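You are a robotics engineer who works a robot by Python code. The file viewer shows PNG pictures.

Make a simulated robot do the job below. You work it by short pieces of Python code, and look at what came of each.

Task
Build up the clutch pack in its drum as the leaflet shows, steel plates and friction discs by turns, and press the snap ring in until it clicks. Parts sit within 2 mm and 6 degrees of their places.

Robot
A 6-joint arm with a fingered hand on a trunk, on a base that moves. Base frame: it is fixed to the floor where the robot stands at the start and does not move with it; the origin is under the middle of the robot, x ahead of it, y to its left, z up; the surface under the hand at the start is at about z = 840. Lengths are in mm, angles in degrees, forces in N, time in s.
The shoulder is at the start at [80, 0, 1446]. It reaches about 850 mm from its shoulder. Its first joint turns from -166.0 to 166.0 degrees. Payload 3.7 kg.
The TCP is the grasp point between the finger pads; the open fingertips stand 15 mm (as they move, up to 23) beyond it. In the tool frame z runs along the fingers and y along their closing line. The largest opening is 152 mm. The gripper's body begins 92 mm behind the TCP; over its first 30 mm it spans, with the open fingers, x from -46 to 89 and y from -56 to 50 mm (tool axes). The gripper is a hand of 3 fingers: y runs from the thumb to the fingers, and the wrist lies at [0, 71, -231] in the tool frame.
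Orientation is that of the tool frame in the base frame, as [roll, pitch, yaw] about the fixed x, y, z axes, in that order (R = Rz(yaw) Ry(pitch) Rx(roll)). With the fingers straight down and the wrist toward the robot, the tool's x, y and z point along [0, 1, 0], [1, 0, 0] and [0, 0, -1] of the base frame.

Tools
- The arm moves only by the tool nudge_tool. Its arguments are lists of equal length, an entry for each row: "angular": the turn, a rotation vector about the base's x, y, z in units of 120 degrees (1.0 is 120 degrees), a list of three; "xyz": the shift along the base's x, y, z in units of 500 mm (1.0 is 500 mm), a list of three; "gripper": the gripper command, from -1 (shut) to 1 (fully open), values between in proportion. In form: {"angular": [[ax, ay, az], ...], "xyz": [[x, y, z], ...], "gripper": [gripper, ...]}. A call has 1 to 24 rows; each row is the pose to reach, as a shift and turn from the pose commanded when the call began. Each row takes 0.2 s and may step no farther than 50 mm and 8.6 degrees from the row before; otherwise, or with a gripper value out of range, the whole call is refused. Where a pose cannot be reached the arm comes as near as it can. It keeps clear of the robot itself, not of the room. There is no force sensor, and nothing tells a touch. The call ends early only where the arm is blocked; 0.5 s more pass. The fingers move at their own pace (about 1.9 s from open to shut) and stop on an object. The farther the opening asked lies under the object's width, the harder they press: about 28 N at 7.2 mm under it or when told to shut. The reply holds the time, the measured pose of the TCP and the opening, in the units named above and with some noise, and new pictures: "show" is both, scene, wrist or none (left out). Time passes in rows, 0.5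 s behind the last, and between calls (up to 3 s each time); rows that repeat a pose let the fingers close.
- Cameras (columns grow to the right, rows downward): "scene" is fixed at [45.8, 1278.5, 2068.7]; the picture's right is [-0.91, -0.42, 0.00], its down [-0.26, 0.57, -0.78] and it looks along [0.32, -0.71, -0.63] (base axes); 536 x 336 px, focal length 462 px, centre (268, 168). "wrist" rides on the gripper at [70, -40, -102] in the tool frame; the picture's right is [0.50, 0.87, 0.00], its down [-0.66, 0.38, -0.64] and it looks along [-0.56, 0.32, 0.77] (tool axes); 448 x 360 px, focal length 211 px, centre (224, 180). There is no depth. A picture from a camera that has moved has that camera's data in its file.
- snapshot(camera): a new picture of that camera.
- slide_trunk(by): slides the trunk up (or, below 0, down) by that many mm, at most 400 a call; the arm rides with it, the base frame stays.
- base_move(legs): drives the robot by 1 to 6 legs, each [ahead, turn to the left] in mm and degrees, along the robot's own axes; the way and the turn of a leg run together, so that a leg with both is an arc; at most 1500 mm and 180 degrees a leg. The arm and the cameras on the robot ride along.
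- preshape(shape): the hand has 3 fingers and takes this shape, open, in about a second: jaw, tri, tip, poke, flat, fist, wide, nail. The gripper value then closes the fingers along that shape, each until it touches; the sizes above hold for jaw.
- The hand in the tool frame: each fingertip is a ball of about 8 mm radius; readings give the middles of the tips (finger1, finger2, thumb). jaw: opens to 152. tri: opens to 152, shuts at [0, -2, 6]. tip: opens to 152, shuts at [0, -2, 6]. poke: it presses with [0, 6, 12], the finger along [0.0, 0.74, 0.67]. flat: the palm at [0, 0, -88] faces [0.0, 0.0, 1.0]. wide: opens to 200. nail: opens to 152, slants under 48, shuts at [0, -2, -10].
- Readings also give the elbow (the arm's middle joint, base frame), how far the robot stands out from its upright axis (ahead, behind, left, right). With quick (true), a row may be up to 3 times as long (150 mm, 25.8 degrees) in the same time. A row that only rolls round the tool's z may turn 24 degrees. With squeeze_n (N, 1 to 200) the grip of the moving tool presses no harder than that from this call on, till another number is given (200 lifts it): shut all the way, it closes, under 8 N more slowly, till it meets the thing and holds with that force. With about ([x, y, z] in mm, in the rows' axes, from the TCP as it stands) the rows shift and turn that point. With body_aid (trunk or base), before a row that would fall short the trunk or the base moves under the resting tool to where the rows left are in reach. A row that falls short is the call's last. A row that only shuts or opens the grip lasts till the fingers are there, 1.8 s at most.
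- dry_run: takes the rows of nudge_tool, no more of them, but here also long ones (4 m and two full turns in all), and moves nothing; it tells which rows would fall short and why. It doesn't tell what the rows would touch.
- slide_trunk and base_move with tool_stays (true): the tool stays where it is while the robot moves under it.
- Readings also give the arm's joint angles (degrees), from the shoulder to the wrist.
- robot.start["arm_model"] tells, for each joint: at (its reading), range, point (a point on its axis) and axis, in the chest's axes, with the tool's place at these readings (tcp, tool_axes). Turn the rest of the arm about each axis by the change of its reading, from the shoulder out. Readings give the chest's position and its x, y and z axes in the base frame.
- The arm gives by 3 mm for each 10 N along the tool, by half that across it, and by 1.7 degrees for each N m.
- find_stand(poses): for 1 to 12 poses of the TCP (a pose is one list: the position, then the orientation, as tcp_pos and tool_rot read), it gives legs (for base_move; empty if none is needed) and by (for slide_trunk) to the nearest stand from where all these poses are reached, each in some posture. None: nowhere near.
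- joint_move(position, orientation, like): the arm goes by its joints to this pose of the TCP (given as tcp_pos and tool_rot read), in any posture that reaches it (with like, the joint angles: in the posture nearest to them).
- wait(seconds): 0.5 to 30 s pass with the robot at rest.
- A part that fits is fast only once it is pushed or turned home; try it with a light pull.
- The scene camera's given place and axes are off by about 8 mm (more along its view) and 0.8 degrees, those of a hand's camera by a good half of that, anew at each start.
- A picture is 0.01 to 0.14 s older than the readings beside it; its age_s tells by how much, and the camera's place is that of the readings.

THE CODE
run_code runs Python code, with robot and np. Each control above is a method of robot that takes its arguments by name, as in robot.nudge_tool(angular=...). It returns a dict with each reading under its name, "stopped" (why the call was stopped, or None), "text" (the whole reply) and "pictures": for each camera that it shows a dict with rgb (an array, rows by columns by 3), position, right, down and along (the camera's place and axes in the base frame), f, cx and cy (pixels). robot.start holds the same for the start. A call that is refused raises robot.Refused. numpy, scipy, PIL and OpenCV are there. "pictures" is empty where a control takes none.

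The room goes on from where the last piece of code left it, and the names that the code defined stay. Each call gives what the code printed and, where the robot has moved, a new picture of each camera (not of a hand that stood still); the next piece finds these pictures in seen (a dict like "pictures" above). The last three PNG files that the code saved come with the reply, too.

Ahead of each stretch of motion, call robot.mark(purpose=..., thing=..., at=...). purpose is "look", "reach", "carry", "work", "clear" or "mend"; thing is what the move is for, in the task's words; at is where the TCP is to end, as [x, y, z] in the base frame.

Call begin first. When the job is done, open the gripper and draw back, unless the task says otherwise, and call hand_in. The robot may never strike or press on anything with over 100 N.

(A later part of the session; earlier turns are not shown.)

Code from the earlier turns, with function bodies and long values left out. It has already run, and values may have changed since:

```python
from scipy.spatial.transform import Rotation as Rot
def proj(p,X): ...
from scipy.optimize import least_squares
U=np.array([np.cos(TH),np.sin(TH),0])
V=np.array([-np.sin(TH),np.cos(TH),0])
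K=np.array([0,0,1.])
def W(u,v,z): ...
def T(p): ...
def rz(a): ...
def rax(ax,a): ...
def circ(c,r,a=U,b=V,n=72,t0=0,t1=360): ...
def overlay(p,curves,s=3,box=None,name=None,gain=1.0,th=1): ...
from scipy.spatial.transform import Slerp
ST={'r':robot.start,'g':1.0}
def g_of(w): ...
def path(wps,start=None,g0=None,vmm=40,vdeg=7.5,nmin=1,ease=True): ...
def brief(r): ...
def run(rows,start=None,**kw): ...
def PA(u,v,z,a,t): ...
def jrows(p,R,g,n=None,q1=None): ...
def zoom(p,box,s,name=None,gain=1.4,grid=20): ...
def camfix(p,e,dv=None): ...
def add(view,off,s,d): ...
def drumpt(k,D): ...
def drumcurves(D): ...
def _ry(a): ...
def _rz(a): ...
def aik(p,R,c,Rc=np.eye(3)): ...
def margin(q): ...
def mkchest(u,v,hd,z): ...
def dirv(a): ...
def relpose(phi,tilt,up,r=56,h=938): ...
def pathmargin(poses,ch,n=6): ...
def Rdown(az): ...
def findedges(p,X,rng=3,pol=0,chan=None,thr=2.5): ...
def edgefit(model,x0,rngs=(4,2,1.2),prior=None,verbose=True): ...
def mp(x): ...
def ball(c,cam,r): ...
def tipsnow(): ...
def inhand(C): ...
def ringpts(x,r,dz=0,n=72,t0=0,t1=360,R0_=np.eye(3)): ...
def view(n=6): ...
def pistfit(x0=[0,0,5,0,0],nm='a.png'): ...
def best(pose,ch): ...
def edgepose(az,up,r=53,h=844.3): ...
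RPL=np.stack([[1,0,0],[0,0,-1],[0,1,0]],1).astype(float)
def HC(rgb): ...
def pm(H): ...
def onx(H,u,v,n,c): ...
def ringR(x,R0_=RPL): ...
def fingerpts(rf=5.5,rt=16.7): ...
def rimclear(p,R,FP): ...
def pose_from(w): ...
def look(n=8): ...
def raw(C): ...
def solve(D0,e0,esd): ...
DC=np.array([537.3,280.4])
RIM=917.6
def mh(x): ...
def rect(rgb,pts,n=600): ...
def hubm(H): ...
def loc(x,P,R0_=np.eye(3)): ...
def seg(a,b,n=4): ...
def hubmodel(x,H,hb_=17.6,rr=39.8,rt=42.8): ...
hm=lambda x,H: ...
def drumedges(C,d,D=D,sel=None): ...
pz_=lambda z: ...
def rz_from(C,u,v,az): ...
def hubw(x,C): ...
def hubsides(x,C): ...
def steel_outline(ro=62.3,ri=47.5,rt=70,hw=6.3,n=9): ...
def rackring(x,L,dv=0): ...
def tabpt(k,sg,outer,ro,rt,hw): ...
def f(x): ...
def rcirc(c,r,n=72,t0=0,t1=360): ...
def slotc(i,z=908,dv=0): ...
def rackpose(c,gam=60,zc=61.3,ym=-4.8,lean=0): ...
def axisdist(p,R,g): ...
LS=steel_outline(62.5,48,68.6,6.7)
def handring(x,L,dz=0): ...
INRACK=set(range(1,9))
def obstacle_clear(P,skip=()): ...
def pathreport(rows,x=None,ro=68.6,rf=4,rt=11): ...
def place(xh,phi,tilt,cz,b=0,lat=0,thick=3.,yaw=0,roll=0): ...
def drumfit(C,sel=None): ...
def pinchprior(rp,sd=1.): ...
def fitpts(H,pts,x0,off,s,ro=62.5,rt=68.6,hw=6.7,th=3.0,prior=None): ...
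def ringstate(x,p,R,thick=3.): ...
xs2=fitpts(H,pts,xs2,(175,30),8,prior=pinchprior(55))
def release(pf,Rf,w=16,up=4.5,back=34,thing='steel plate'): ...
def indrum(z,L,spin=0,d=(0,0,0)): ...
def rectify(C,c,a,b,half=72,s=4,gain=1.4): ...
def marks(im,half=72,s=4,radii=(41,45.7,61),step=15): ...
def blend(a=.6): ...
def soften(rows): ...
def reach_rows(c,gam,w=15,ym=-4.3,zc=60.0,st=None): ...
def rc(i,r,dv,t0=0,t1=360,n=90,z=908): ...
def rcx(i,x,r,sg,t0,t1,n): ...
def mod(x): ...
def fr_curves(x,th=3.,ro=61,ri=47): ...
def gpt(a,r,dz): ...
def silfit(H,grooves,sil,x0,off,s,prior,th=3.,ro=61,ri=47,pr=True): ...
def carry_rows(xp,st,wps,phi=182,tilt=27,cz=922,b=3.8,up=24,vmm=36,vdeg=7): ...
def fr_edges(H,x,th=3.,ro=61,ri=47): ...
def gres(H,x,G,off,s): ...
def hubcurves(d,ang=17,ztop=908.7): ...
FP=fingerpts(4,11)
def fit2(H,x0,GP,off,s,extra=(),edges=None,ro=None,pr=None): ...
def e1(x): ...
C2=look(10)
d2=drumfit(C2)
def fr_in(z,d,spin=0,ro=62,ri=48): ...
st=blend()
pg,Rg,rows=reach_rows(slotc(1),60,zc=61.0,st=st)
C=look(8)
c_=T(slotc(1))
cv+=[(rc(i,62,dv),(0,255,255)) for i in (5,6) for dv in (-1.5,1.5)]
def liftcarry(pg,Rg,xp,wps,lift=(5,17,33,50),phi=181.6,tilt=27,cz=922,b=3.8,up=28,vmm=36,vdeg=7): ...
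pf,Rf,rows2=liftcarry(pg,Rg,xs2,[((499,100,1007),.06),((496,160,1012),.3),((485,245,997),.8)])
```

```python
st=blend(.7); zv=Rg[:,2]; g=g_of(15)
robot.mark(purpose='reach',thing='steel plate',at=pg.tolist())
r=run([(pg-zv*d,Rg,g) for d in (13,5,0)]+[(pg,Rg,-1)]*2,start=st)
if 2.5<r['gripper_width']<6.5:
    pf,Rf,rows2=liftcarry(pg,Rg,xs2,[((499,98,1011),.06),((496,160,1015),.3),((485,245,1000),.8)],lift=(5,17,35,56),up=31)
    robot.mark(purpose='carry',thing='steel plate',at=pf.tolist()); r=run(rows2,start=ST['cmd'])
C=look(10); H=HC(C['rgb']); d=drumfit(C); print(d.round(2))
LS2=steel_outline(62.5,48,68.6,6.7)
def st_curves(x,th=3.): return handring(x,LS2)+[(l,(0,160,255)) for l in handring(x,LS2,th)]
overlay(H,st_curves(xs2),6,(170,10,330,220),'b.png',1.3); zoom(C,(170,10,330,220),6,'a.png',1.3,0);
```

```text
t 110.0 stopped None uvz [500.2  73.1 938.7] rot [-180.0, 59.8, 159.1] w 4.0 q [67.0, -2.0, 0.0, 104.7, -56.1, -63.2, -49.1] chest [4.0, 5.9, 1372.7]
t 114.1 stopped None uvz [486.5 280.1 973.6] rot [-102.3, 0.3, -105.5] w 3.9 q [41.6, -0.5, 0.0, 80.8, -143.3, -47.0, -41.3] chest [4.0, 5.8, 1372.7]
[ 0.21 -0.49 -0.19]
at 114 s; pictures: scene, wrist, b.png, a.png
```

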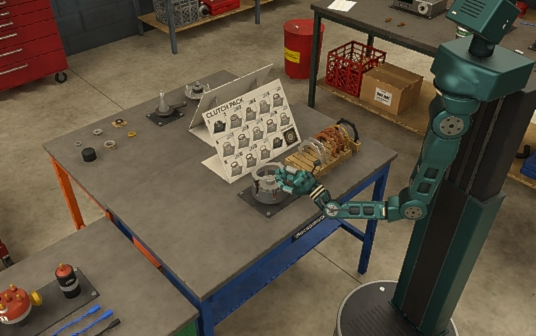

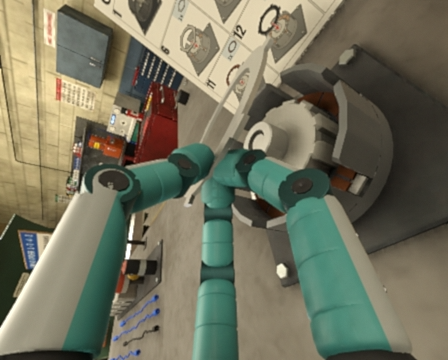

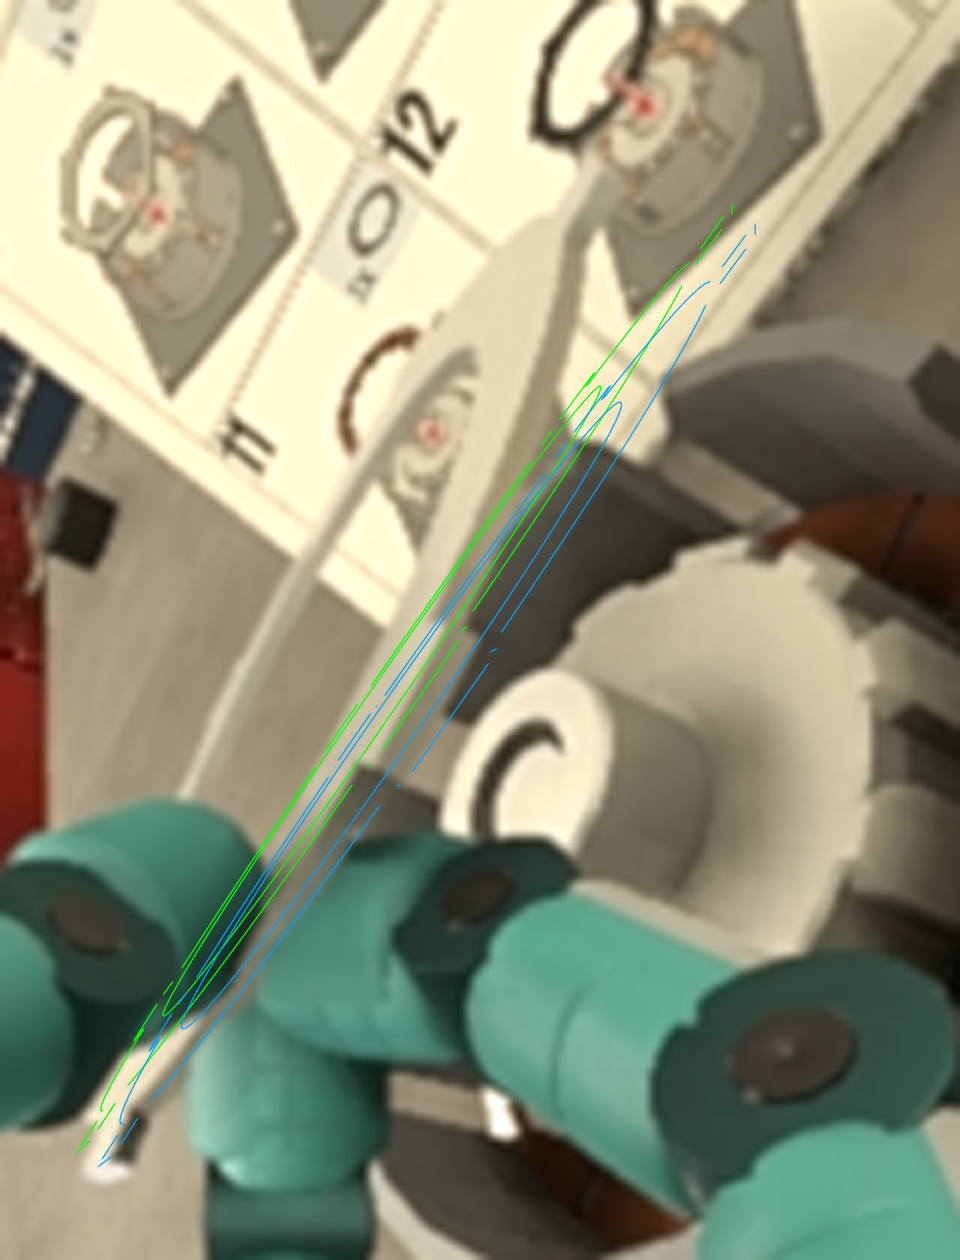

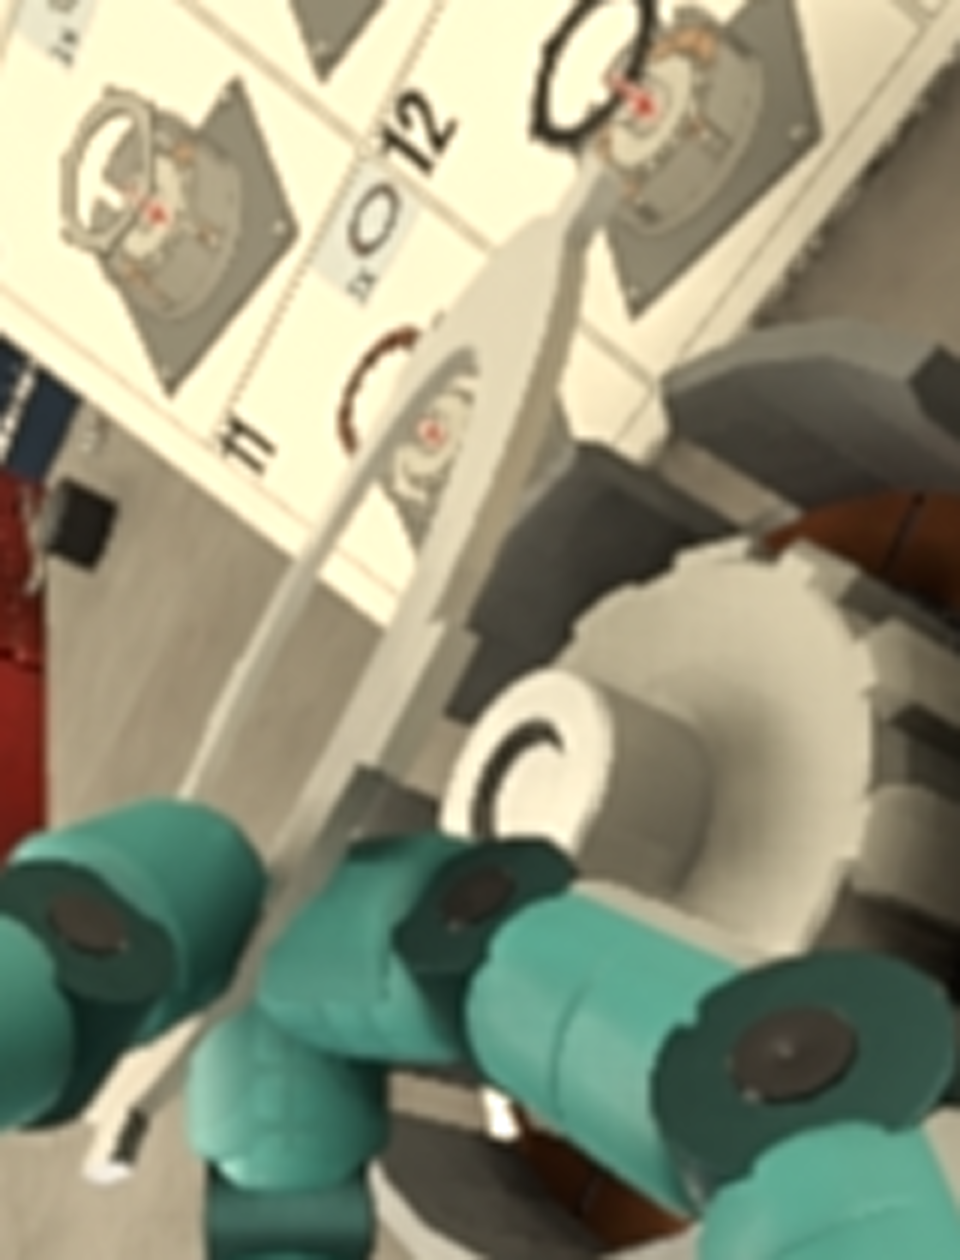

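```python
pts=[(60,-1,1,0,443,622),(60,-1,1,1,475,635),(60,1,1,0,381,764),(0,1,1,0,598,166),(0,1,1,1,621,180),(0,1,0,0,567,233),(120,-1,0,0,131,1110),(120,-1,0,1,150,1119),(120,-1,1,0,111,1160),(120,-1,1,1,131,1166)]
xs=fitpts(H,pts,[2,-2,59,-4,0,2],(170,10),6,prior=pinchprior(56.3,1.))
def ptres(H,x,pts,off,s,ro=62.5,rt=68.6,hw=6.7,th=3.): return np.concatenate([proj(H,loc(x,tabpt(k,sg,ou,ro,rt,hw)+K*bk*th,RPL))-[off[0]+a/s,off[1]+b/s] for k,sg,ou,bk,a,b in pts])
def st_edges(H,x,ro=62.5,ri=48,th=3.):
    P=lambda r,dz,a,b,n: ringpts(x,r,dz,n,a,b,R0_=RPL)
    return [(H,P(ro,0,-50,-10,15)),(H,P(ro,0,-110,-70,10)),(H,P(ro,th,10,50,20)),(H,P(ri,0,0,75,30)),(H,P(ri,th,-120,-40,20))]
xs_=edgefit(lambda x:st_edges(H,x),xs,rngs=(1.5,1),prior=lambda x:np.r_[ptres(H,x,pts,(170,10),6)/.35,pinchprior(56.3,1.)(x)])
overlay(H,st_curves(xs_),6,(170,10,330,220),'b.png',1.3)
ringstate(xs_,C['tcp'][0]-(U*d[0]+V*d[1]+K*d[2]),C['tcp'][1])
```

```text
[ 2.94 -4.24 60.17 -2.79  1.16  2.52] sd [0.17 0.4  0.33 0.4  0.25 0.23] 
 [ 0.3 -0.7  0.1  0.1 -1.8  0.5  0.  -0.1  0.3  0.6 -1.4 -0.1 -0.2 -0.6
  0.7 -0.4 -0.3  0.   0.5  0.7 -0.2  0.4]
fit [ 2.68 -4.26 59.88 -2.96  0.73  2.1 ] sd [0.11 0.09 0.36 0.06 0.08 0.2 ] n [14, 7, 20, 30, 18] mad 0.16
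centre [  7.3   5.2 962.6] tilt 15.3 toward 8.3 y az 184.6
at 114 s; pictures: b.png
```

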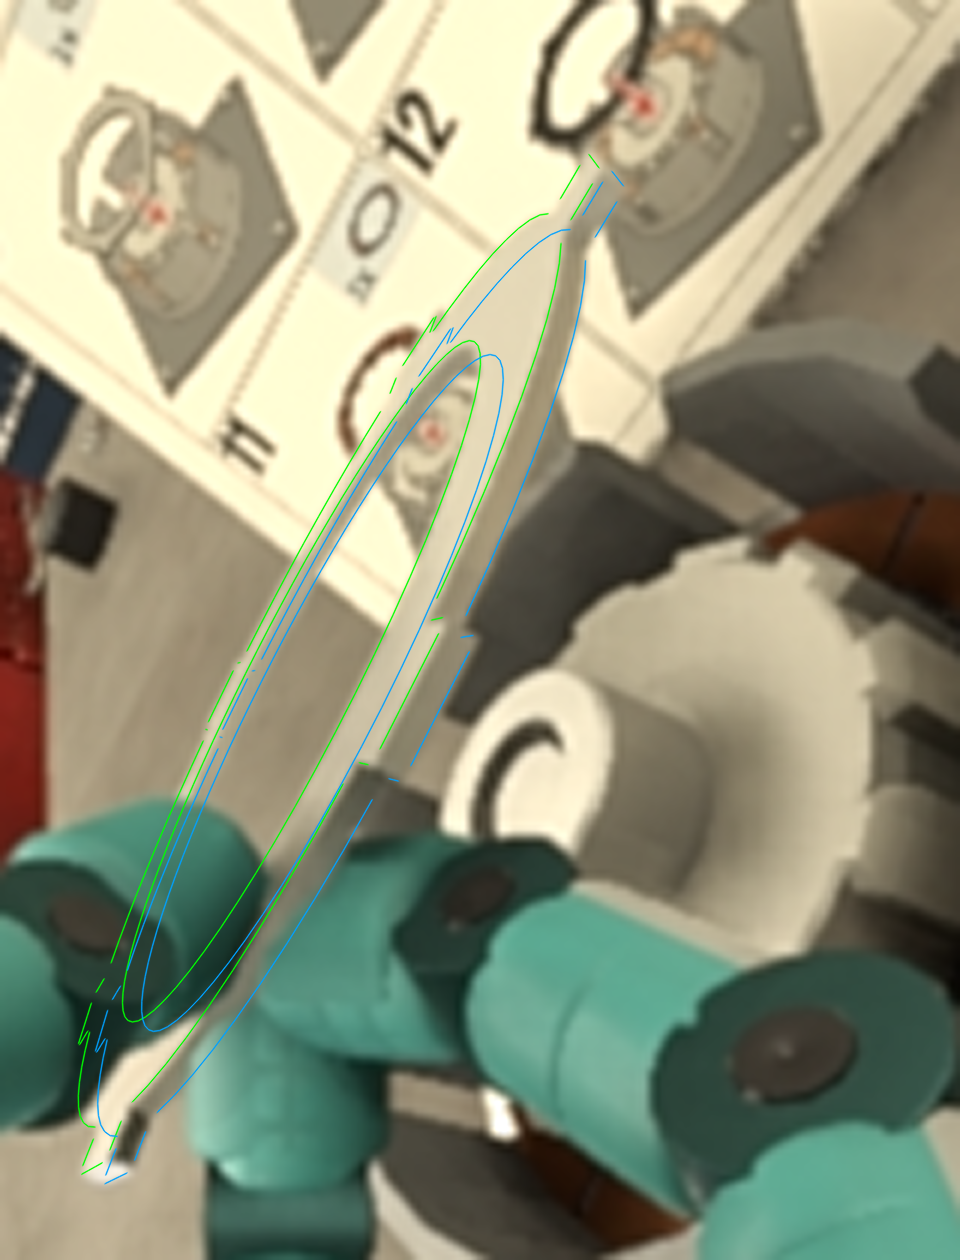

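```python
def lower_rows(C,d,pf,Rf,hs=((29,.5),(25,1),(17,1),(9,1),(3,1),(0,1))):
    st=(C['tcp'][0]-(U*d[0]+V*d[1]+K*d[2]),C['tcp'][1]); sl=Slerp([0,1],Rot.from_matrix([st[1],Rf])); dxy=(st[0]-pf)*[1,1,0]
    print('h0',(st[0]-pf)[2].round(1),'dxy',T(dxy).round(1),'turn',np.degrees(Rot.from_matrix(Rf@st[1].T).magnitude()).round(1))
    return st,[(pf+K*h+dxy*(1-s),sl(s).as_matrix(),-1) for h,s in hs]
def edgereport(rows,x,ro,ri,th=3.):
    for p,R,g in rows:
        o=[]
        for r_,dz in ((ro,0),(ri,th)):
            X=T(p+ringpts(x,r_,dz,R0_=RPL)@R.T); rr=np.hypot(X[:,0]-DC[0],X[:,1]-DC[1]); m=X[:,2]<(RIM+3 if r_==ro else 909)
            o.append(None if not m.any() else round(rr[m].max() if r_==ro else rr[m].min(),1))
        print(T(p).round(1),'outer max r below rim',o[0],'inner min r below hub top',o[1],'finger',round(rimclear(p,R,FP),1))
pf,Rf=place(xs_,181.6,26.5,922,3.5); st,rows=lower_rows(C,d,pf,Rf); edgereport(rows,xs_,62.5,48)
```

```text
h0 29.3 dxy [0.9 1.8 0. ] turn 11.7
[485.3 280.4 972.4] outer max r below rim None inner min r below hub top None finger 32.8
[484.8 279.5 968.4] outer max r below rim 60.1 inner min r below hub top None finger 29.9
[484.8 279.5 960.4] outer max r below rim 61.8 inner min r below hub top None finger 21.9
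[484.8 279.5 952.4] outer max r below rim 63.1 inner min r below hub top 45.8 finger 13.9
[484.8 279.5 946.4] outer max r below rim 63.2 inner min r below hub top 45.8 finger 7.9
[484.8 279.5 943.4] outer max r below rim 63.2 inner min r below hub top 45.8 finger 4.9
at 114 s; pictures: none, as the robot has not moved
```

```python
pf,Rf=place(xs_,181.6,26.5,921,3.3); st,rows=lower_rows(C,d,pf,Rf,((30,.5),(26,1),(18,1),(10,1),(3,1),(0,1)))
robot.mark(purpose='carry',thing='steel plate',at=pf.tolist()); r=run(rows,start=st)
C1=look(6); H1=HC(C1['rgb']); d1=drumfit(C1); p1=C1['tcp'][0]-(U*d1[0]+V*d1[1]+K*d1[2]); print(d1.round(2),T(p1-pf).round(1)); ringstate(xs_,p1,C1['tcp'][1])
overlay(H1,st_curves(xs_),5,(170,10,370,220),'b.png',1.3);
```

```text
h0 30.3 dxy [1.1 1.8 0. ] turn 11.7
t 115.8 stopped None uvz [485.1 279.  942.6] rot [-113.2, 1.5, -108.8] w 4.4 q [39.7, -0.2, 0.0, 84.1, -123.9, -41.6, -57.9] chest [4.1, 5.9, 1372.7]
[ 0.97 -0.16 -1.06] [-0.2  0.2  1. ]
centre [3.200e+00 5.000e-01 9.223e+02] tilt 26.2 toward 1.9 y az 181.8
at 116 s; pictures: scene, wrist, b.png
```

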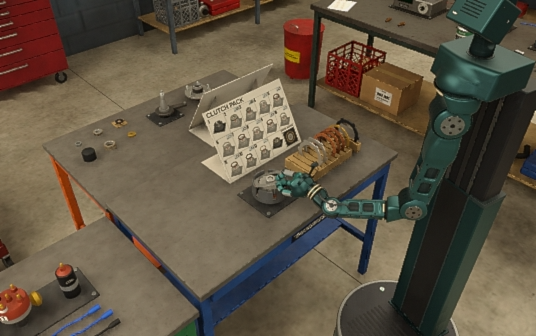

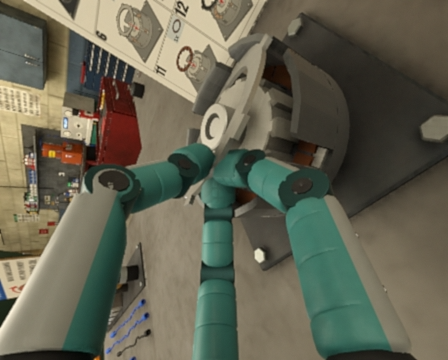

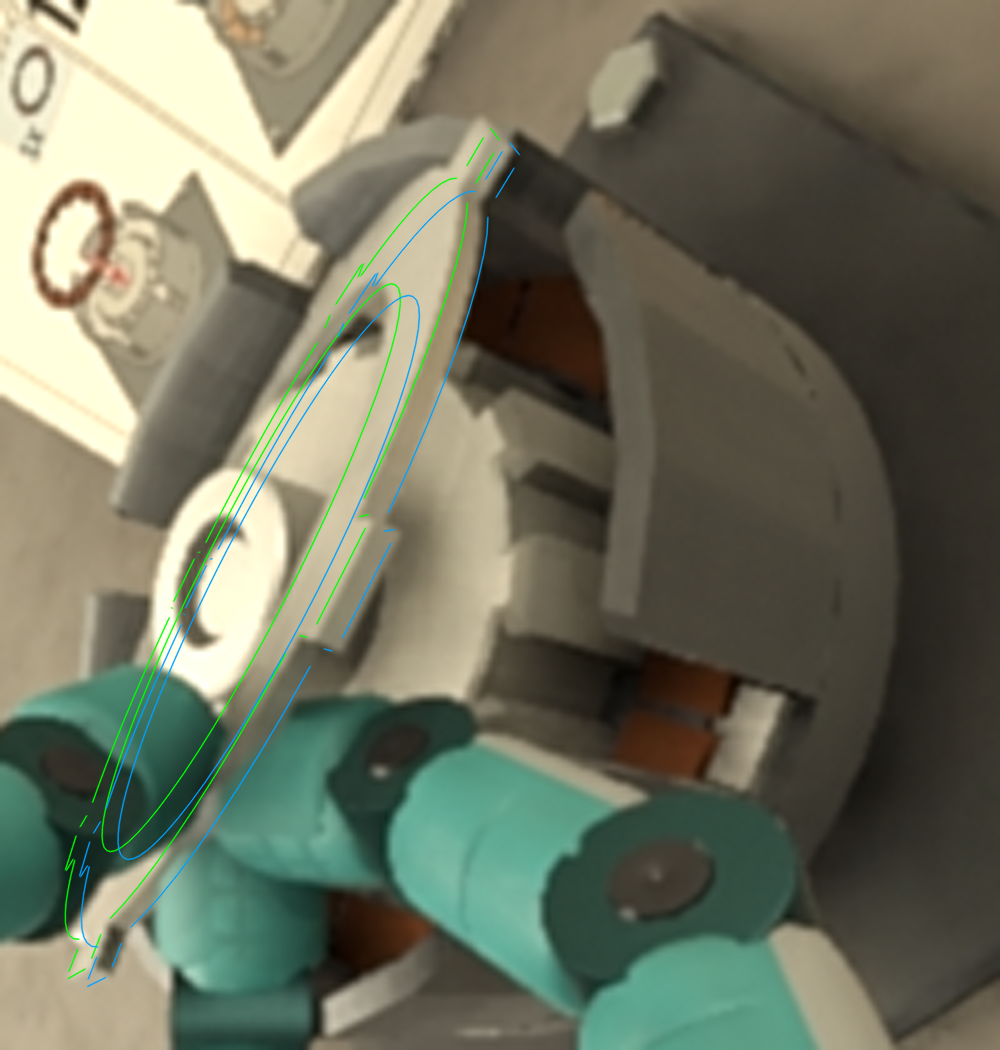

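```python
zoom(C1,(245,20,305,70),16,'a.png',1.3,0)
cvs=[m[1] for m in drumedges(C1,d1)]
pts1=[(60,-1,1,0,372,522),(60,-1,1,1,398,533),(60,1,1,0,317,640),(60,1,1,1,342,652),(120,-1,0,0,110,925),(120,-1,0,1,124,931),(120,-1,1,0,97,965),(120,-1,1,1,112,973),(0,1,1,0,494,133),(0,1,1,1,510,145)]
x1=edgefit(lambda x:st_edges(H1,x)[:1]+st_edges(H1,x)[2:4],xs_,rngs=(2,1),prior=lambda x:np.r_[ptres(H1,x,pts1,(170,10),5)/.35,pinchprior(56.3,1.)(x)])
ringstate(x1,p1,C1['tcp'][1])
for k in range(0,360,60):
    for sg in (-1,1):
        X=T(p1+C1['tcp'][1]@loc(x1,tabpt(k,sg,1,62.5,68.6,6.7)+K*3,RPL))-[DC[0],DC[1],0]; az=np.degrees(np.arctan2(X[1],X[0])); sa=round((az-31.6)/60)*60+31.6
        print(k,sg,'slot',sa%360,'off',(np.hypot(X[0],X[1])*np.sin(np.radians(az-sa))).round(1),'z',X[2].round(1))
overlay(C1,cvs+[(C1['tcp'][0]+l@C1['tcp'][1].T,(255,0,255)) for l in handring(x1,LS2)+handring(x1,LS2,3)],16,(245,20,305,70),'b.png',1.3);
```

```text
fit [ 2.9  -6.47 60.05 -0.77  0.22  2.3 ] sd [0.11 0.16 0.38 0.09 0.15 0.22] n [16, 20, 21] mad 0.18
centre [4.300e+00 3.000e-01 9.242e+02] tilt 24.1 toward 0.6 y az 181.6
0 -1 slot 271.6 off 9.6 z 919.7
0 1 slot 271.6 off -2.6 z 925.1
60 -1 slot 211.6 off 10.7 z 945.4
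60 1 slot 211.6 off -2.4 z 948.2
120 -1 slot 151.6 off 1.9 z 948.6
120 1 slot 151.6 off -11.3 z 945.9
180 -1 slot 91.6 off 2.2 z 926.0
180 1 slot 91.6 off -10.0 z 920.5
240 -1 slot 31.6 off 7.4 z 900.2
240 1 slot 31.6 off -5.7 z 897.4
300 -1 slot 331.6 off 6.0 z 897.1
300 1 slot 331.6 off -7.2 z 899.7
at 116 s; pictures: a.png, b.png
```

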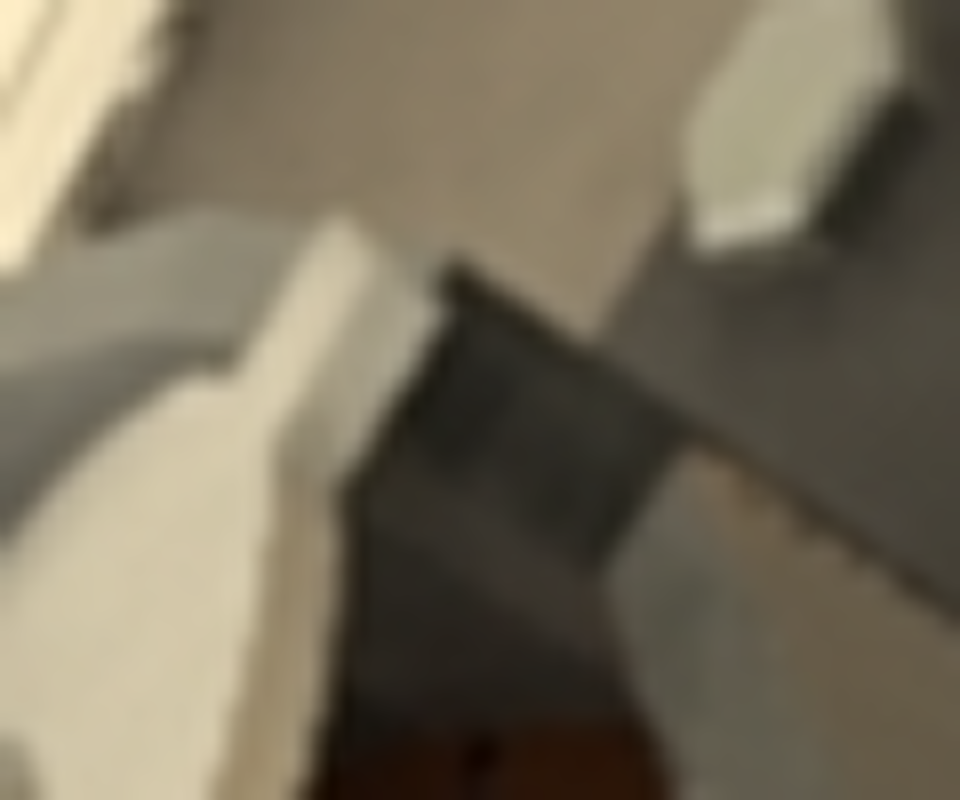

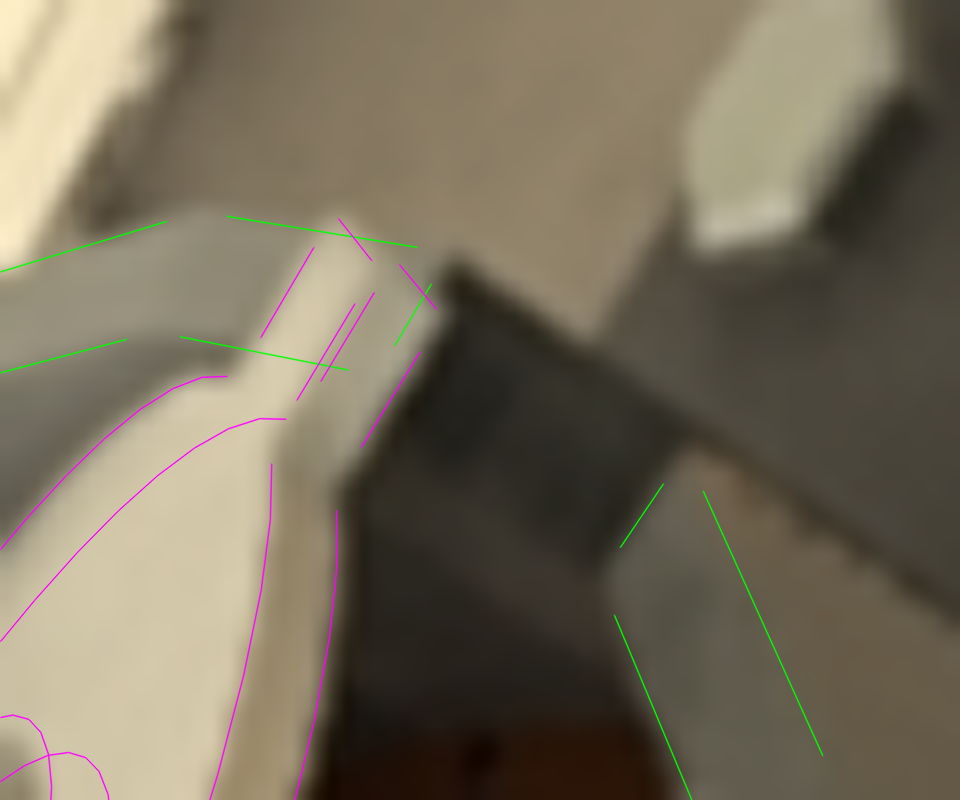

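```python
r=release(pf,Rf,thing='steel plate')
C2=look(10); d2=drumfit(C2); print(d2.round(2)); zoom(C2,(190,20,370,220),6,'a.png',1.3,0)
overlay(C2,[(l,(255,0,255)) for l in indrum(885,LS2,30,d2)],6,(190,20,370,220),'b.png',1.3);
```

```text
t 117.2 stopped None uvz [461.  276.9 970. ] rot [-113.5, 1.5, -108.6] w 16.4 q [36.8, -4.5, 0.0, 94.8, -115.6, -40.7, -68.7] chest [4.1, 5.9, 1372.7]
[ 0.7  -0.43 -1.32]
at 117 s; pictures: scene, wrist, a.png, b.png
```

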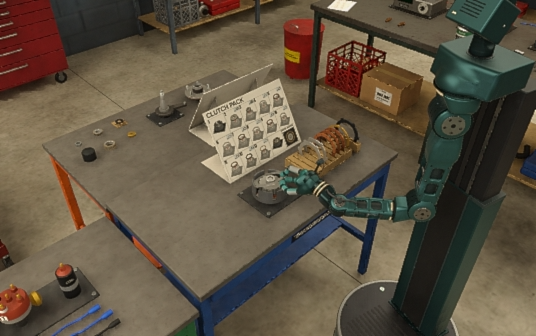

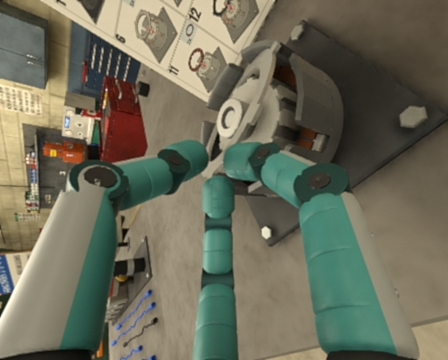

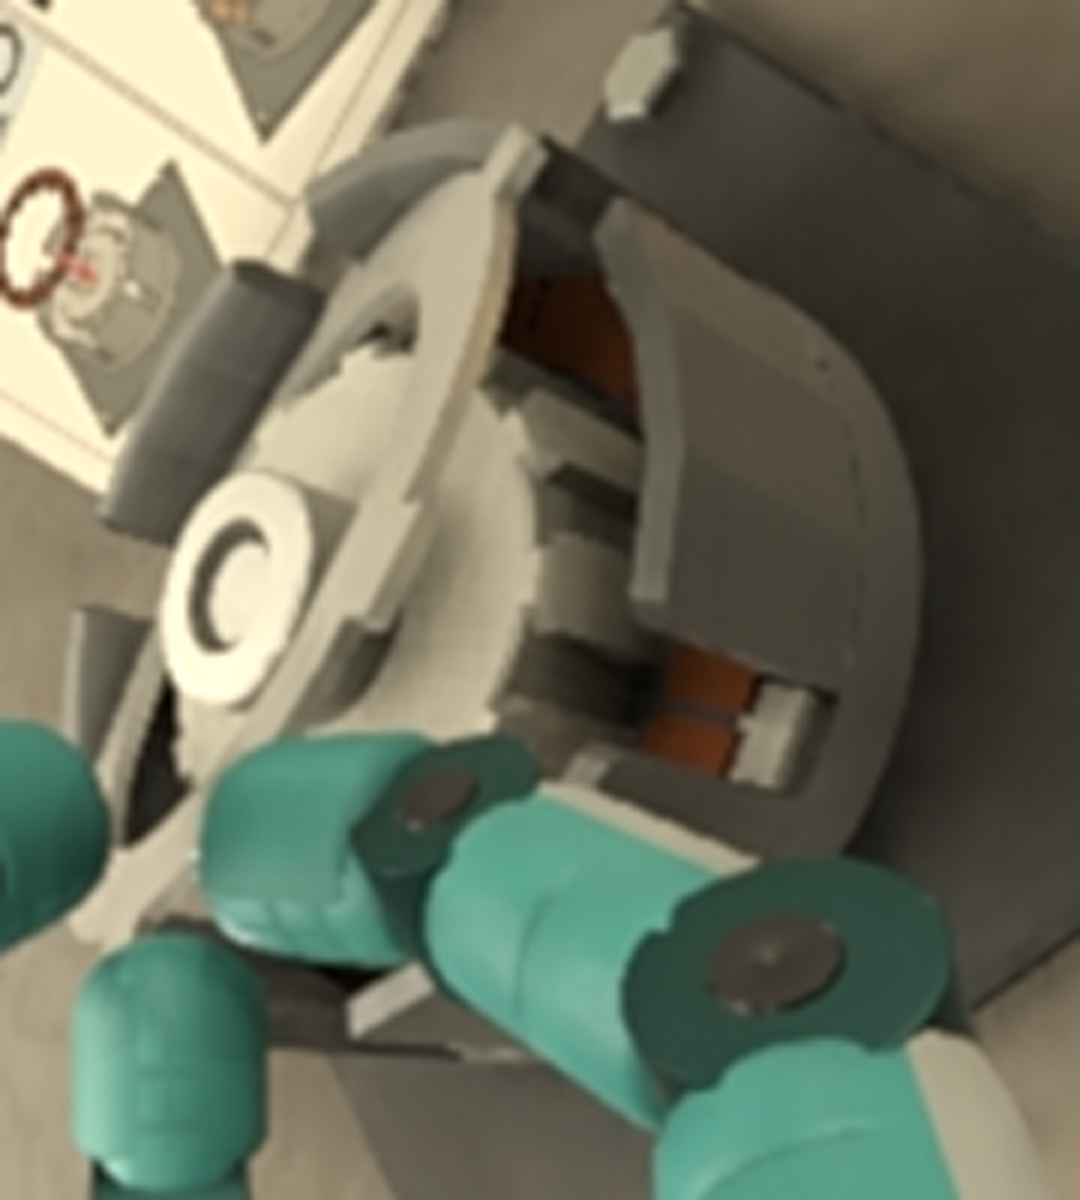

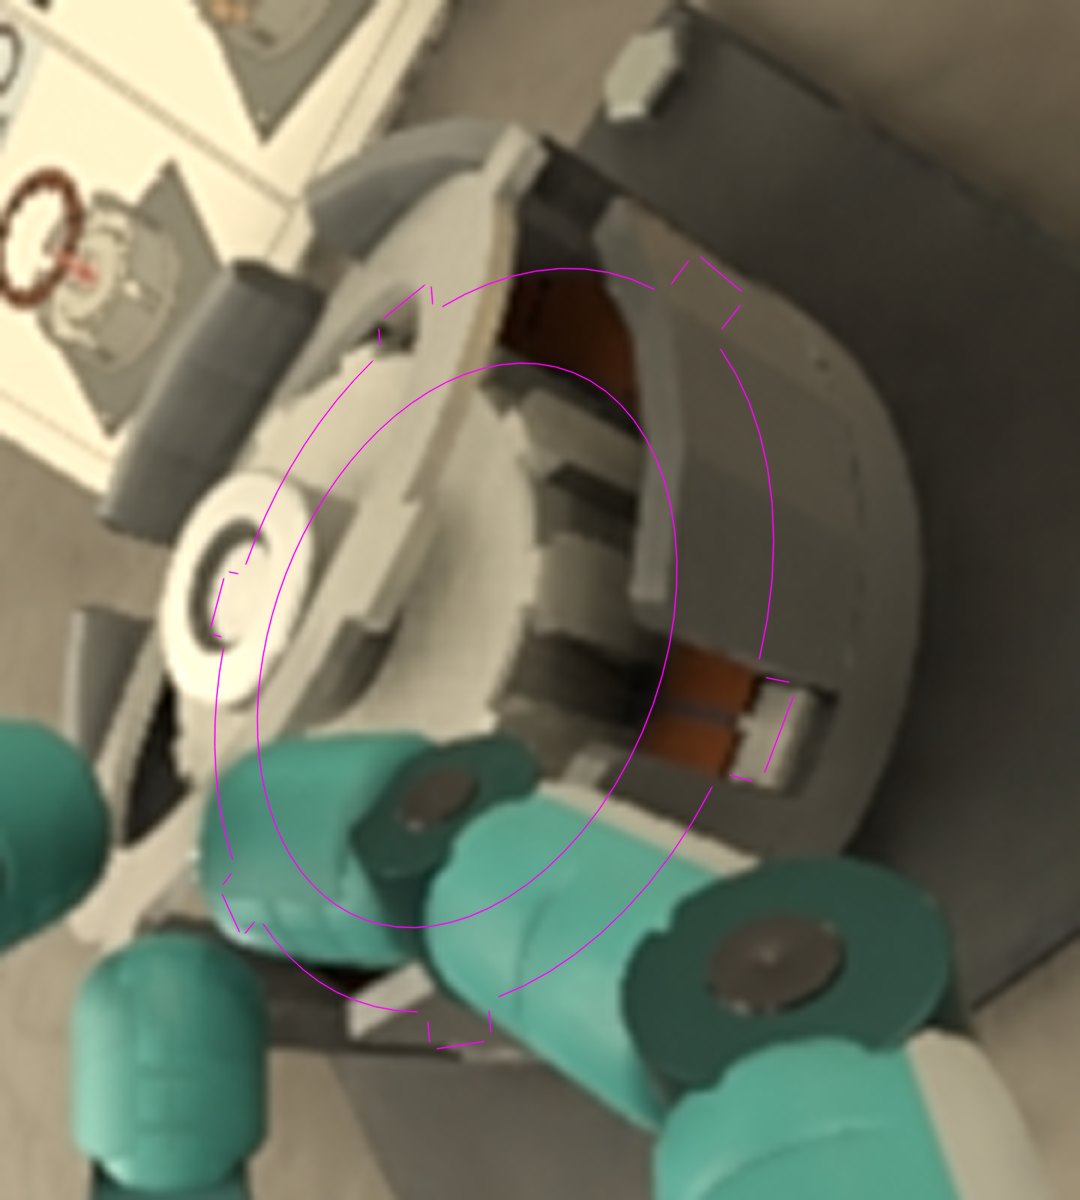

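```python
RW=np.stack([np.cross(dirv(181.6),-K),dirv(181.6),-K],1)   # ring axes in the drum: local y toward the robot, local z down
def wloc(x,P,d): return W(DC[0]+d[0],DC[1]+d[1],d[2])+U*x[0]+V*x[1]+K*x[2]+np.asarray(P,float)@ringR(x,RW).T
def wring(x,r,dz,a,b,n,d): return wloc(x,circ(K*dz,r,np.eye(3)[0],np.eye(3)[1],n,a,b),d)
def wptres(Cm,x,pts,off,s,d,th=3.): return np.concatenate([proj(Cm,wloc(x,tabpt(k,sg,ou,62.5,68.6,6.7)+K*bk*th,d))-[off[0]+a/s,off[1]+b/s] for k,sg,ou,bk,a,b in pts])
pw=[(60,-1,1,0,418,503),(60,-1,1,1,440,515),(60,1,1,0,365,618),(60,1,1,1,388,630),(0,1,1,0,527,135),(0,1,1,1,547,150),(0,1,0,0,495,195),(0,1,0,1,515,208),(120,-1,1,0,82,938)]
xw=least_squares(lambda x:wptres(C2,x,pw,(190,20),6,d2),[4,0,923,-22,0,0],loss='soft_l1').x; print(xw.round(1),wptres(C2,xw,pw,(190,20),6,d2).round(1))
xw=edgefit(lambda x:[(C2,wring(x,62.5,0,-50,-10,15,d2)),(C2,wring(x,62.5,3,10,50,20,d2)),(C2,wring(x,48,0,0,90,30,d2)),(C2,wring(x,62.5,0,190,225,10,d2))],xw,rngs=(1.5,1),prior=lambda x:wptres(C2,x,pw,(190,20),6,d2)/.35)
overlay(C2,[wloc(xw,l,d2) for l in LS2]+[(wloc(xw,l+K*3,d2),(0,160,255)) for l in LS2],6,(190,20,370,220),'b.png',1.3)
for k in range(0,360,60):
    for sg in (-1,1):
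        X=T(wloc(xw,tabpt(k,sg,1,62.5,68.6,6.7)+K*3,np.zeros(3)))-[DC[0],DC[1],0]; az=np.degrees(np.arctan2(X[1],X[0])); sa=round((az-31.6)/60)*60+31.6
        print(k,sg,'slot',sa%360,'off',(np.hypot(X[0],X[1])*np.sin(np.radians(az-sa))).round(1),'z',X[2].round(1))
for r_,dz in ((62.5,0),(48,3)):
    X=T(wring(xw,r_,dz,0,360,13,np.zeros(3)))-[DC[0],DC[1],0]; print(np.c_[np.hypot(X[:,0],X[:,1]),X[:,2]].round(1).tolist())
print(T(tipsnow()).round(1))
```

```text
[ 7.400e+00 -4.000e-01  9.306e+02 -2.190e+01 -4.900e+00  1.600e+00] [ 1.  -0.2  0.8  0.4 -1.  -0.4 -1.2  0.1  0.6  0.6  0.2  0.8 -0.3 -1.
 -0.7 -0.6  0.4  0.2]
fit [ 8.3600e+00 -6.1000e-01  9.2884e+02 -2.1770e+01 -3.8000e+00  1.9500e+00] sd [0.64 0.14 0.5  0.23 0.18 0.25] n [7, 21, 14, 5] mad 0.31
0 -1 slot 271.6 off 10.3 z 919.6
0 1 slot 271.6 off -2.1 z 924.6
60 -1 slot 211.6 off 10.9 z 944.6
60 1 slot 211.6 off -2.1 z 947.7
120 -1 slot 151.6 off -0.3 z 951.0
120 1 slot 151.6 off -13.6 z 949.2
180 -1 slot 91.6 off -4.1 z 932.5
180 1 slot 91.6 off -16.6 z 927.6
240 -1 slot 31.6 off 2.5 z 907.6
240 1 slot 31.6 off -10.5 z 904.4
300 -1 slot 331.6 off 5.8 z 901.1
300 1 slot 331.6 off -7.5 z 902.9
[[63.4, 925.2], [59.3, 936.4], [54.0, 945.9], [50.1, 951.5], [50.2, 951.8], [54.4, 947.0], [60.0, 937.9], [64.4, 926.8], [66.5, 916.2], [66.7, 908.4], [66.3, 905.3], [66.0, 907.7], [65.4, 914.8], [63.4, 925.2]]
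[[48.8, 923.3], [45.3, 931.9], [40.9, 939.1], [37.6, 943.4], [37.8, 943.7], [41.4, 940.0], [46.1, 933.0], [49.8, 924.5], [51.7, 916.3], [52.0, 910.4], [51.7, 908.0], [51.4, 909.8], [50.7, 915.3], [48.8, 923.3]]
[[463.  265.1 960.8]
 [462.  290.4 962.3]
 [473.5 276.5 982.1]]
at 117 s; pictures: b.png
```

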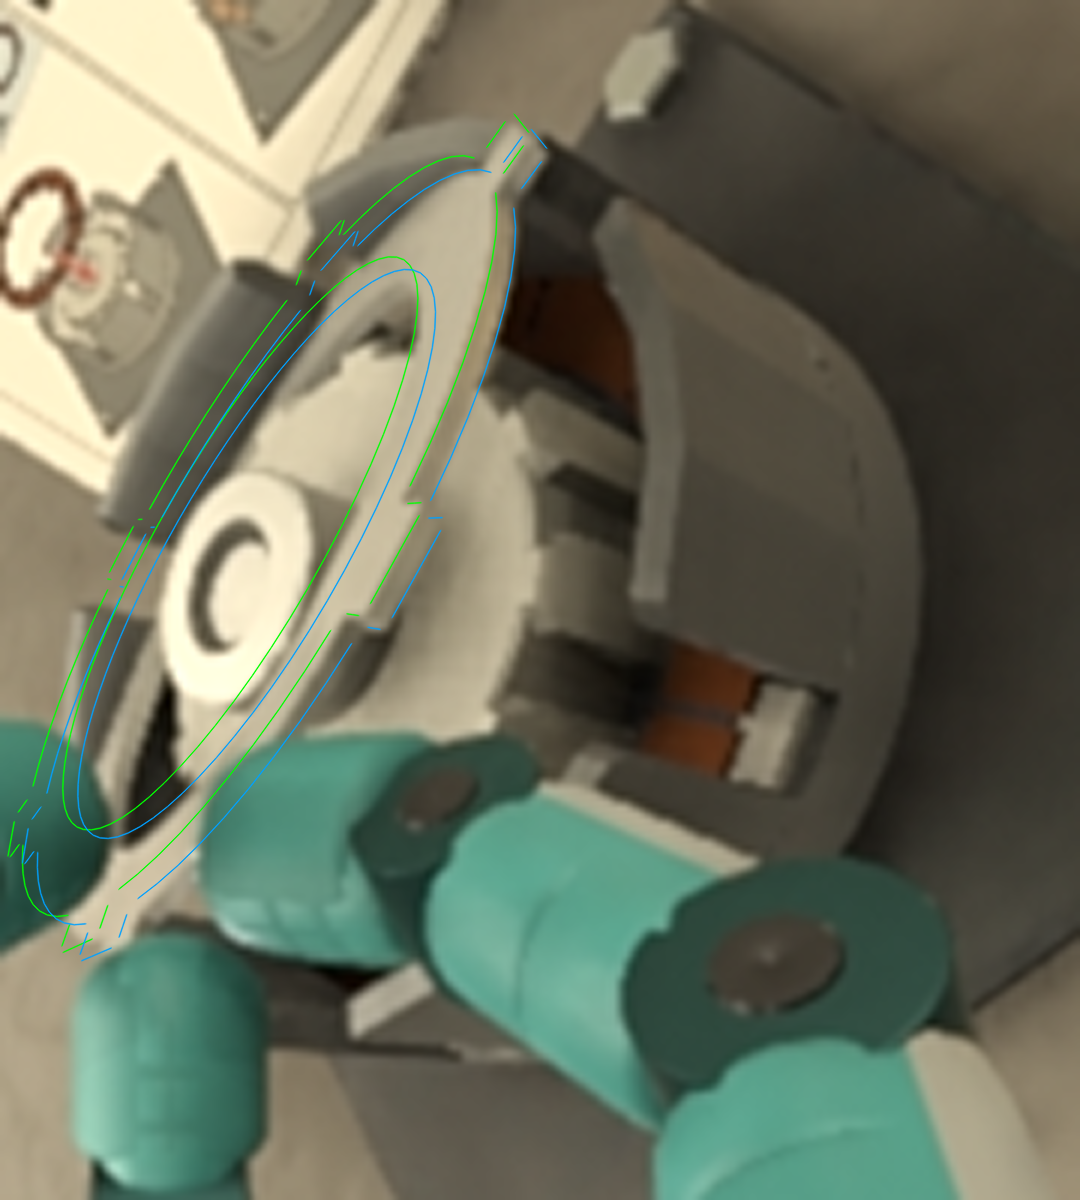

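```python
def wsil(Cm,x,sil,off,s,d):
    r=[]
    for rr,dz,t0,t1,px,py in sil:
        P=proj(Cm,wring(x,rr,dz,t0,t1,300,d)); q=np.array([off[0]+px/s,off[1]+py/s]); i=np.clip(np.linalg.norm(P-q,axis=1).argmin(),1,len(P)-2)
        t=P[i+1]-P[i-1]; t/=np.linalg.norm(t); e=q-P[i]; r.append(t[0]*e[1]-t[1]*e[0])
    return np.array(r)
sil=[(62.5,0,-60,0,400,210),(62.5,0,-60,0,460,173),(48,0,-70,0,400,289),(48,0,-90,-20,320,345),(62.5,0,-110,-60,268,415),(62.5,0,180,250,148,650),(62.5,0,180,250,113,745),(48,3,170,250,148,720)]
xw=least_squares(lambda x:np.r_[wptres(C2,x,pw,(190,20),6,d2),wsil(C2,x,sil,(190,20),6,d2)],[4,0,923,-22,0,0],loss='soft_l1').x; print(xw.round(1),wptres(C2,xw,pw,(190,20),6,d2).round(1),wsil(C2,xw,sil,(190,20),6,d2).round(1))
overlay(C2,[wloc(xw,l,d2) for l in LS2]+[(wloc(xw,l+K*3,d2),(0,160,255)) for l in LS2],6,(190,20,370,220),'b.png',1.3)
def tabreport(xw,th=3.):
    for k in range(0,360,60):
        o=[]
        for sg in (-1,1):
            X=T(wloc(xw,tabpt(k,sg,1,62.5,68.6,6.7)+K*th,np.zeros(3)))-[DC[0],DC[1],0]; az=np.degrees(np.arctan2(X[1],X[0])); sa=round((az-31.6)/60)*60+31.6
            o+=[(np.hypot(X[0],X[1])*np.sin(np.radians(az-sa))).round(1),X[2].round(1)]
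        print(k,'slot',round(sa%360),'off,z',[float(a) for a in o])
    for r_,dz in ((62.5,0),(48,th)):
        X=T(wring(xw,r_,dz,0,330,11,np.zeros(3)))-[DC[0],DC[1],0]; print(np.c_[np.hypot(X[:,0],X[:,1]),X[:,2]].round(1).tolist())
tabreport(xw)
```

```text
[ 8.300e+00  1.000e-01  9.217e+02 -2.520e+01  9.000e-01  1.500e+00] [ 0.1 -0.2  0.2  0.1 -0.7 -0.3 -0.8 -0.2  0.2  0.8  0.1  0.7  0.1 -0.4
 -0.1 -0.4  7.8  0.8] [-1.2  0.4  2.3 -1.1  0.4  0.3  0.6 -0.2]
0 slot 272 off,z [11.6, 917.5, -0.5, 923.2]
60 slot 212 off,z [11.2, 943.6, -1.9, 946.2]
120 slot 152 off,z [-1.5, 945.0, -14.5, 942.0]
180 slot 92 off,z [-2.4, 920.4, -14.5, 914.7]
240 slot 32 off,z [4.0, 894.3, -9.1, 891.7]
300 slot 332 off,z [5.3, 892.9, -7.8, 896.0]
[[63.0, 923.0], [57.4, 936.1], [51.0, 945.3], [48.3, 948.2], [51.7, 944.0], [58.0, 933.8], [63.1, 920.4], [65.1, 907.3], [65.0, 898.0], [64.8, 895.1], [65.4, 899.3], [65.5, 909.5]]
[[48.5, 919.9], [43.9, 930.0], [38.7, 937.1], [36.5, 939.4], [39.2, 936.1], [44.3, 928.3], [48.5, 918.0], [50.4, 907.9], [50.5, 900.8], [50.4, 898.6], [50.8, 901.8], [50.7, 909.6]]
at 117 s; pictures: b.png
```

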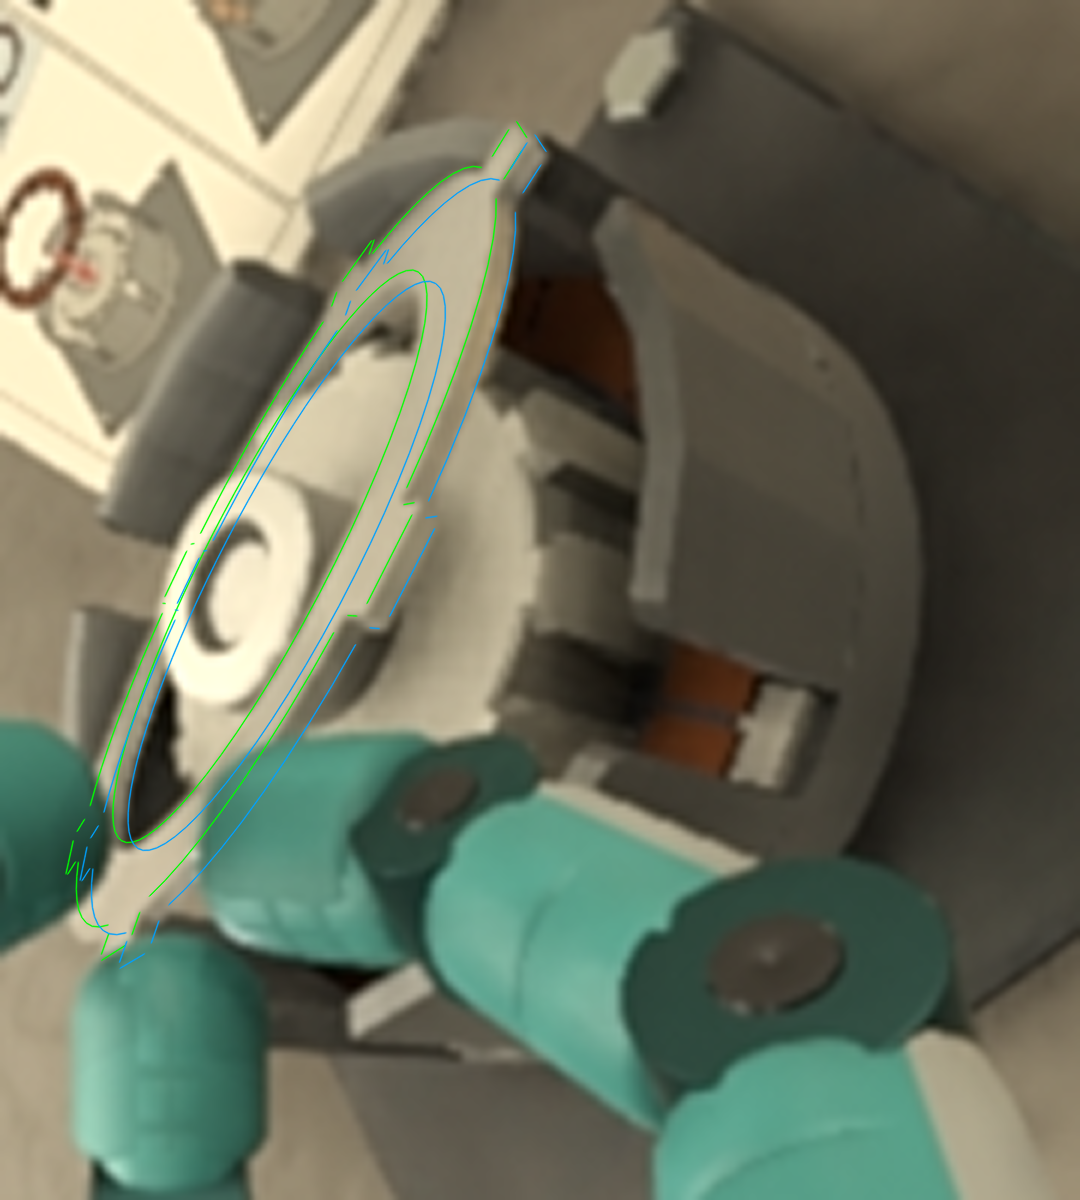

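```python
print(np.round(ST['r']['fingertips'],1))
FO=fingerpts(11.5,15)
def ringsurf(xw):
    P=[gpt(a,r_,0) for a in range(0,360,2) for r_ in (48,51,55,59,62.5)]+[np.array([np.cos(np.radians(k)),np.sin(np.radians(k)),0])*r_+np.array([-np.sin(np.radians(k)),np.cos(np.radians(k)),0])*s for k in range(0,360,60) for r_ in (65,68.6) for s in (-6.7,-3,0,3,6.7)]
    return wloc(xw,np.array(P),np.zeros(3))
from scipy.spatial import cKDTree
xw0=np.array([7,0,922.6,-24.8,0,1.]); RS=T(ringsurf(xw0))
p2=C2['tcp'][0]-(U*d2[0]+V*d2[1]+K*d2[2]); R2=C2['tcp'][1]; print(T(p2))
for pitch in (0,8,16):
  Rp=rax(np.cross(K,dirv(1.6)),pitch)@rz(4)@R2
  for uu in (485,495,505,515):
    F=T(FO@Rp.T)+[uu,279,0]; tr=cKDTree(RS[:,:2]); dd,ii=tr.query(F[:,:2]); m=dd<2.2
    h=RS[ii[m],2]-F[m,2]; j=h.argmax(); print(pitch,uu,'touch at tcp z',h[j].round(1),'ring pt',RS[ii[m][j]].round(0),'tool pt',FO[m][j].round(0),'lowest',F[:,2].min().round(1))
```

```text
[[ 12.2   7.6   4.7]
 [-13.2   6.6   4.9]
 [  0.9 -16.1   6.6]]
[460.35461249 277.45763525 970.33495554]
0 485 touch at tcp z 968.3 ring pt [489. 269. 948.] tool pt [10. 17. 10.] lowest -22.5
0 495 touch at tcp z 969.0 ring pt [491. 261. 948.] tool pt [19. 22.  2.] lowest -22.5
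0 505 touch at tcp z 970.3 ring pt [489. 248. 948.] tool pt [ 30.  28. -11.] lowest -22.5
0 515 touch at tcp z 968.5 ring pt [492. 243. 947.] tool pt [ 32.  30. -16.] lowest -22.5
8 485 touch at tcp z 967.5 ring pt [488. 273. 949.] tool pt [ 7. 15. 11.] lowest -20.7
8 495 touch at tcp z 968.3 ring pt [490. 263. 948.] tool pt [17. 21.  4.] lowest -20.7
8 505 touch at tcp z 969.5 ring pt [488. 251. 949.] tool pt [27. 27. -6.] lowest -20.7
8 515 touch at tcp z 965.7 ring pt [491. 246. 948.] tool pt [ 32.  30. -16.] lowest -20.7
16 485 touch at tcp z 963.1 ring pt [489. 265. 948.] tool pt [16.  9. 11.] lowest -20.0
16 495 touch at tcp z 967.7 ring pt [489. 267. 948.] tool pt [13. 18.  7.] lowest -20.0
16 505 touch at tcp z 967.0 ring pt [488. 251. 949.] tool pt [27. 27. -6.] lowest -20.0
16 515 touch at tcp z 962.7 ring pt [495. 251. 946.] tool pt [26. 26. -7.] lowest -20.0
at 117 s; pictures: none, as the robot has not moved
```

```python
g=ST['g']; Rc=ST['cmd'][1]
robot.mark(purpose='mend',thing='steel plate',at=W(491,279,955).tolist())
r=run([(W(*p),Rc,g) for p in ((474,278,977),(494,279,977),(501,279,972),(498,279,965),(494,279,959),(491,279,955))],start=(p2,Rc))
C2=look(8); d2=drumfit(C2); print(d2.round(2)); zoom(C2,(180,0,420,240),5,'a.png',1.3,0);
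```

```text
t 118.7 stopped None uvz [492.3 277.7 954.7] rot [-113.3, 1.6, -108.7] w 16.3 q [40.5, 0.1, 0.0, 86.6, -121.7, -39.3, -60.8] chest [3.8, 6.0, 1372.7]
[-0.8  -1.34 -2.07]
at 119 s; pictures: scene, wrist, a.png
```

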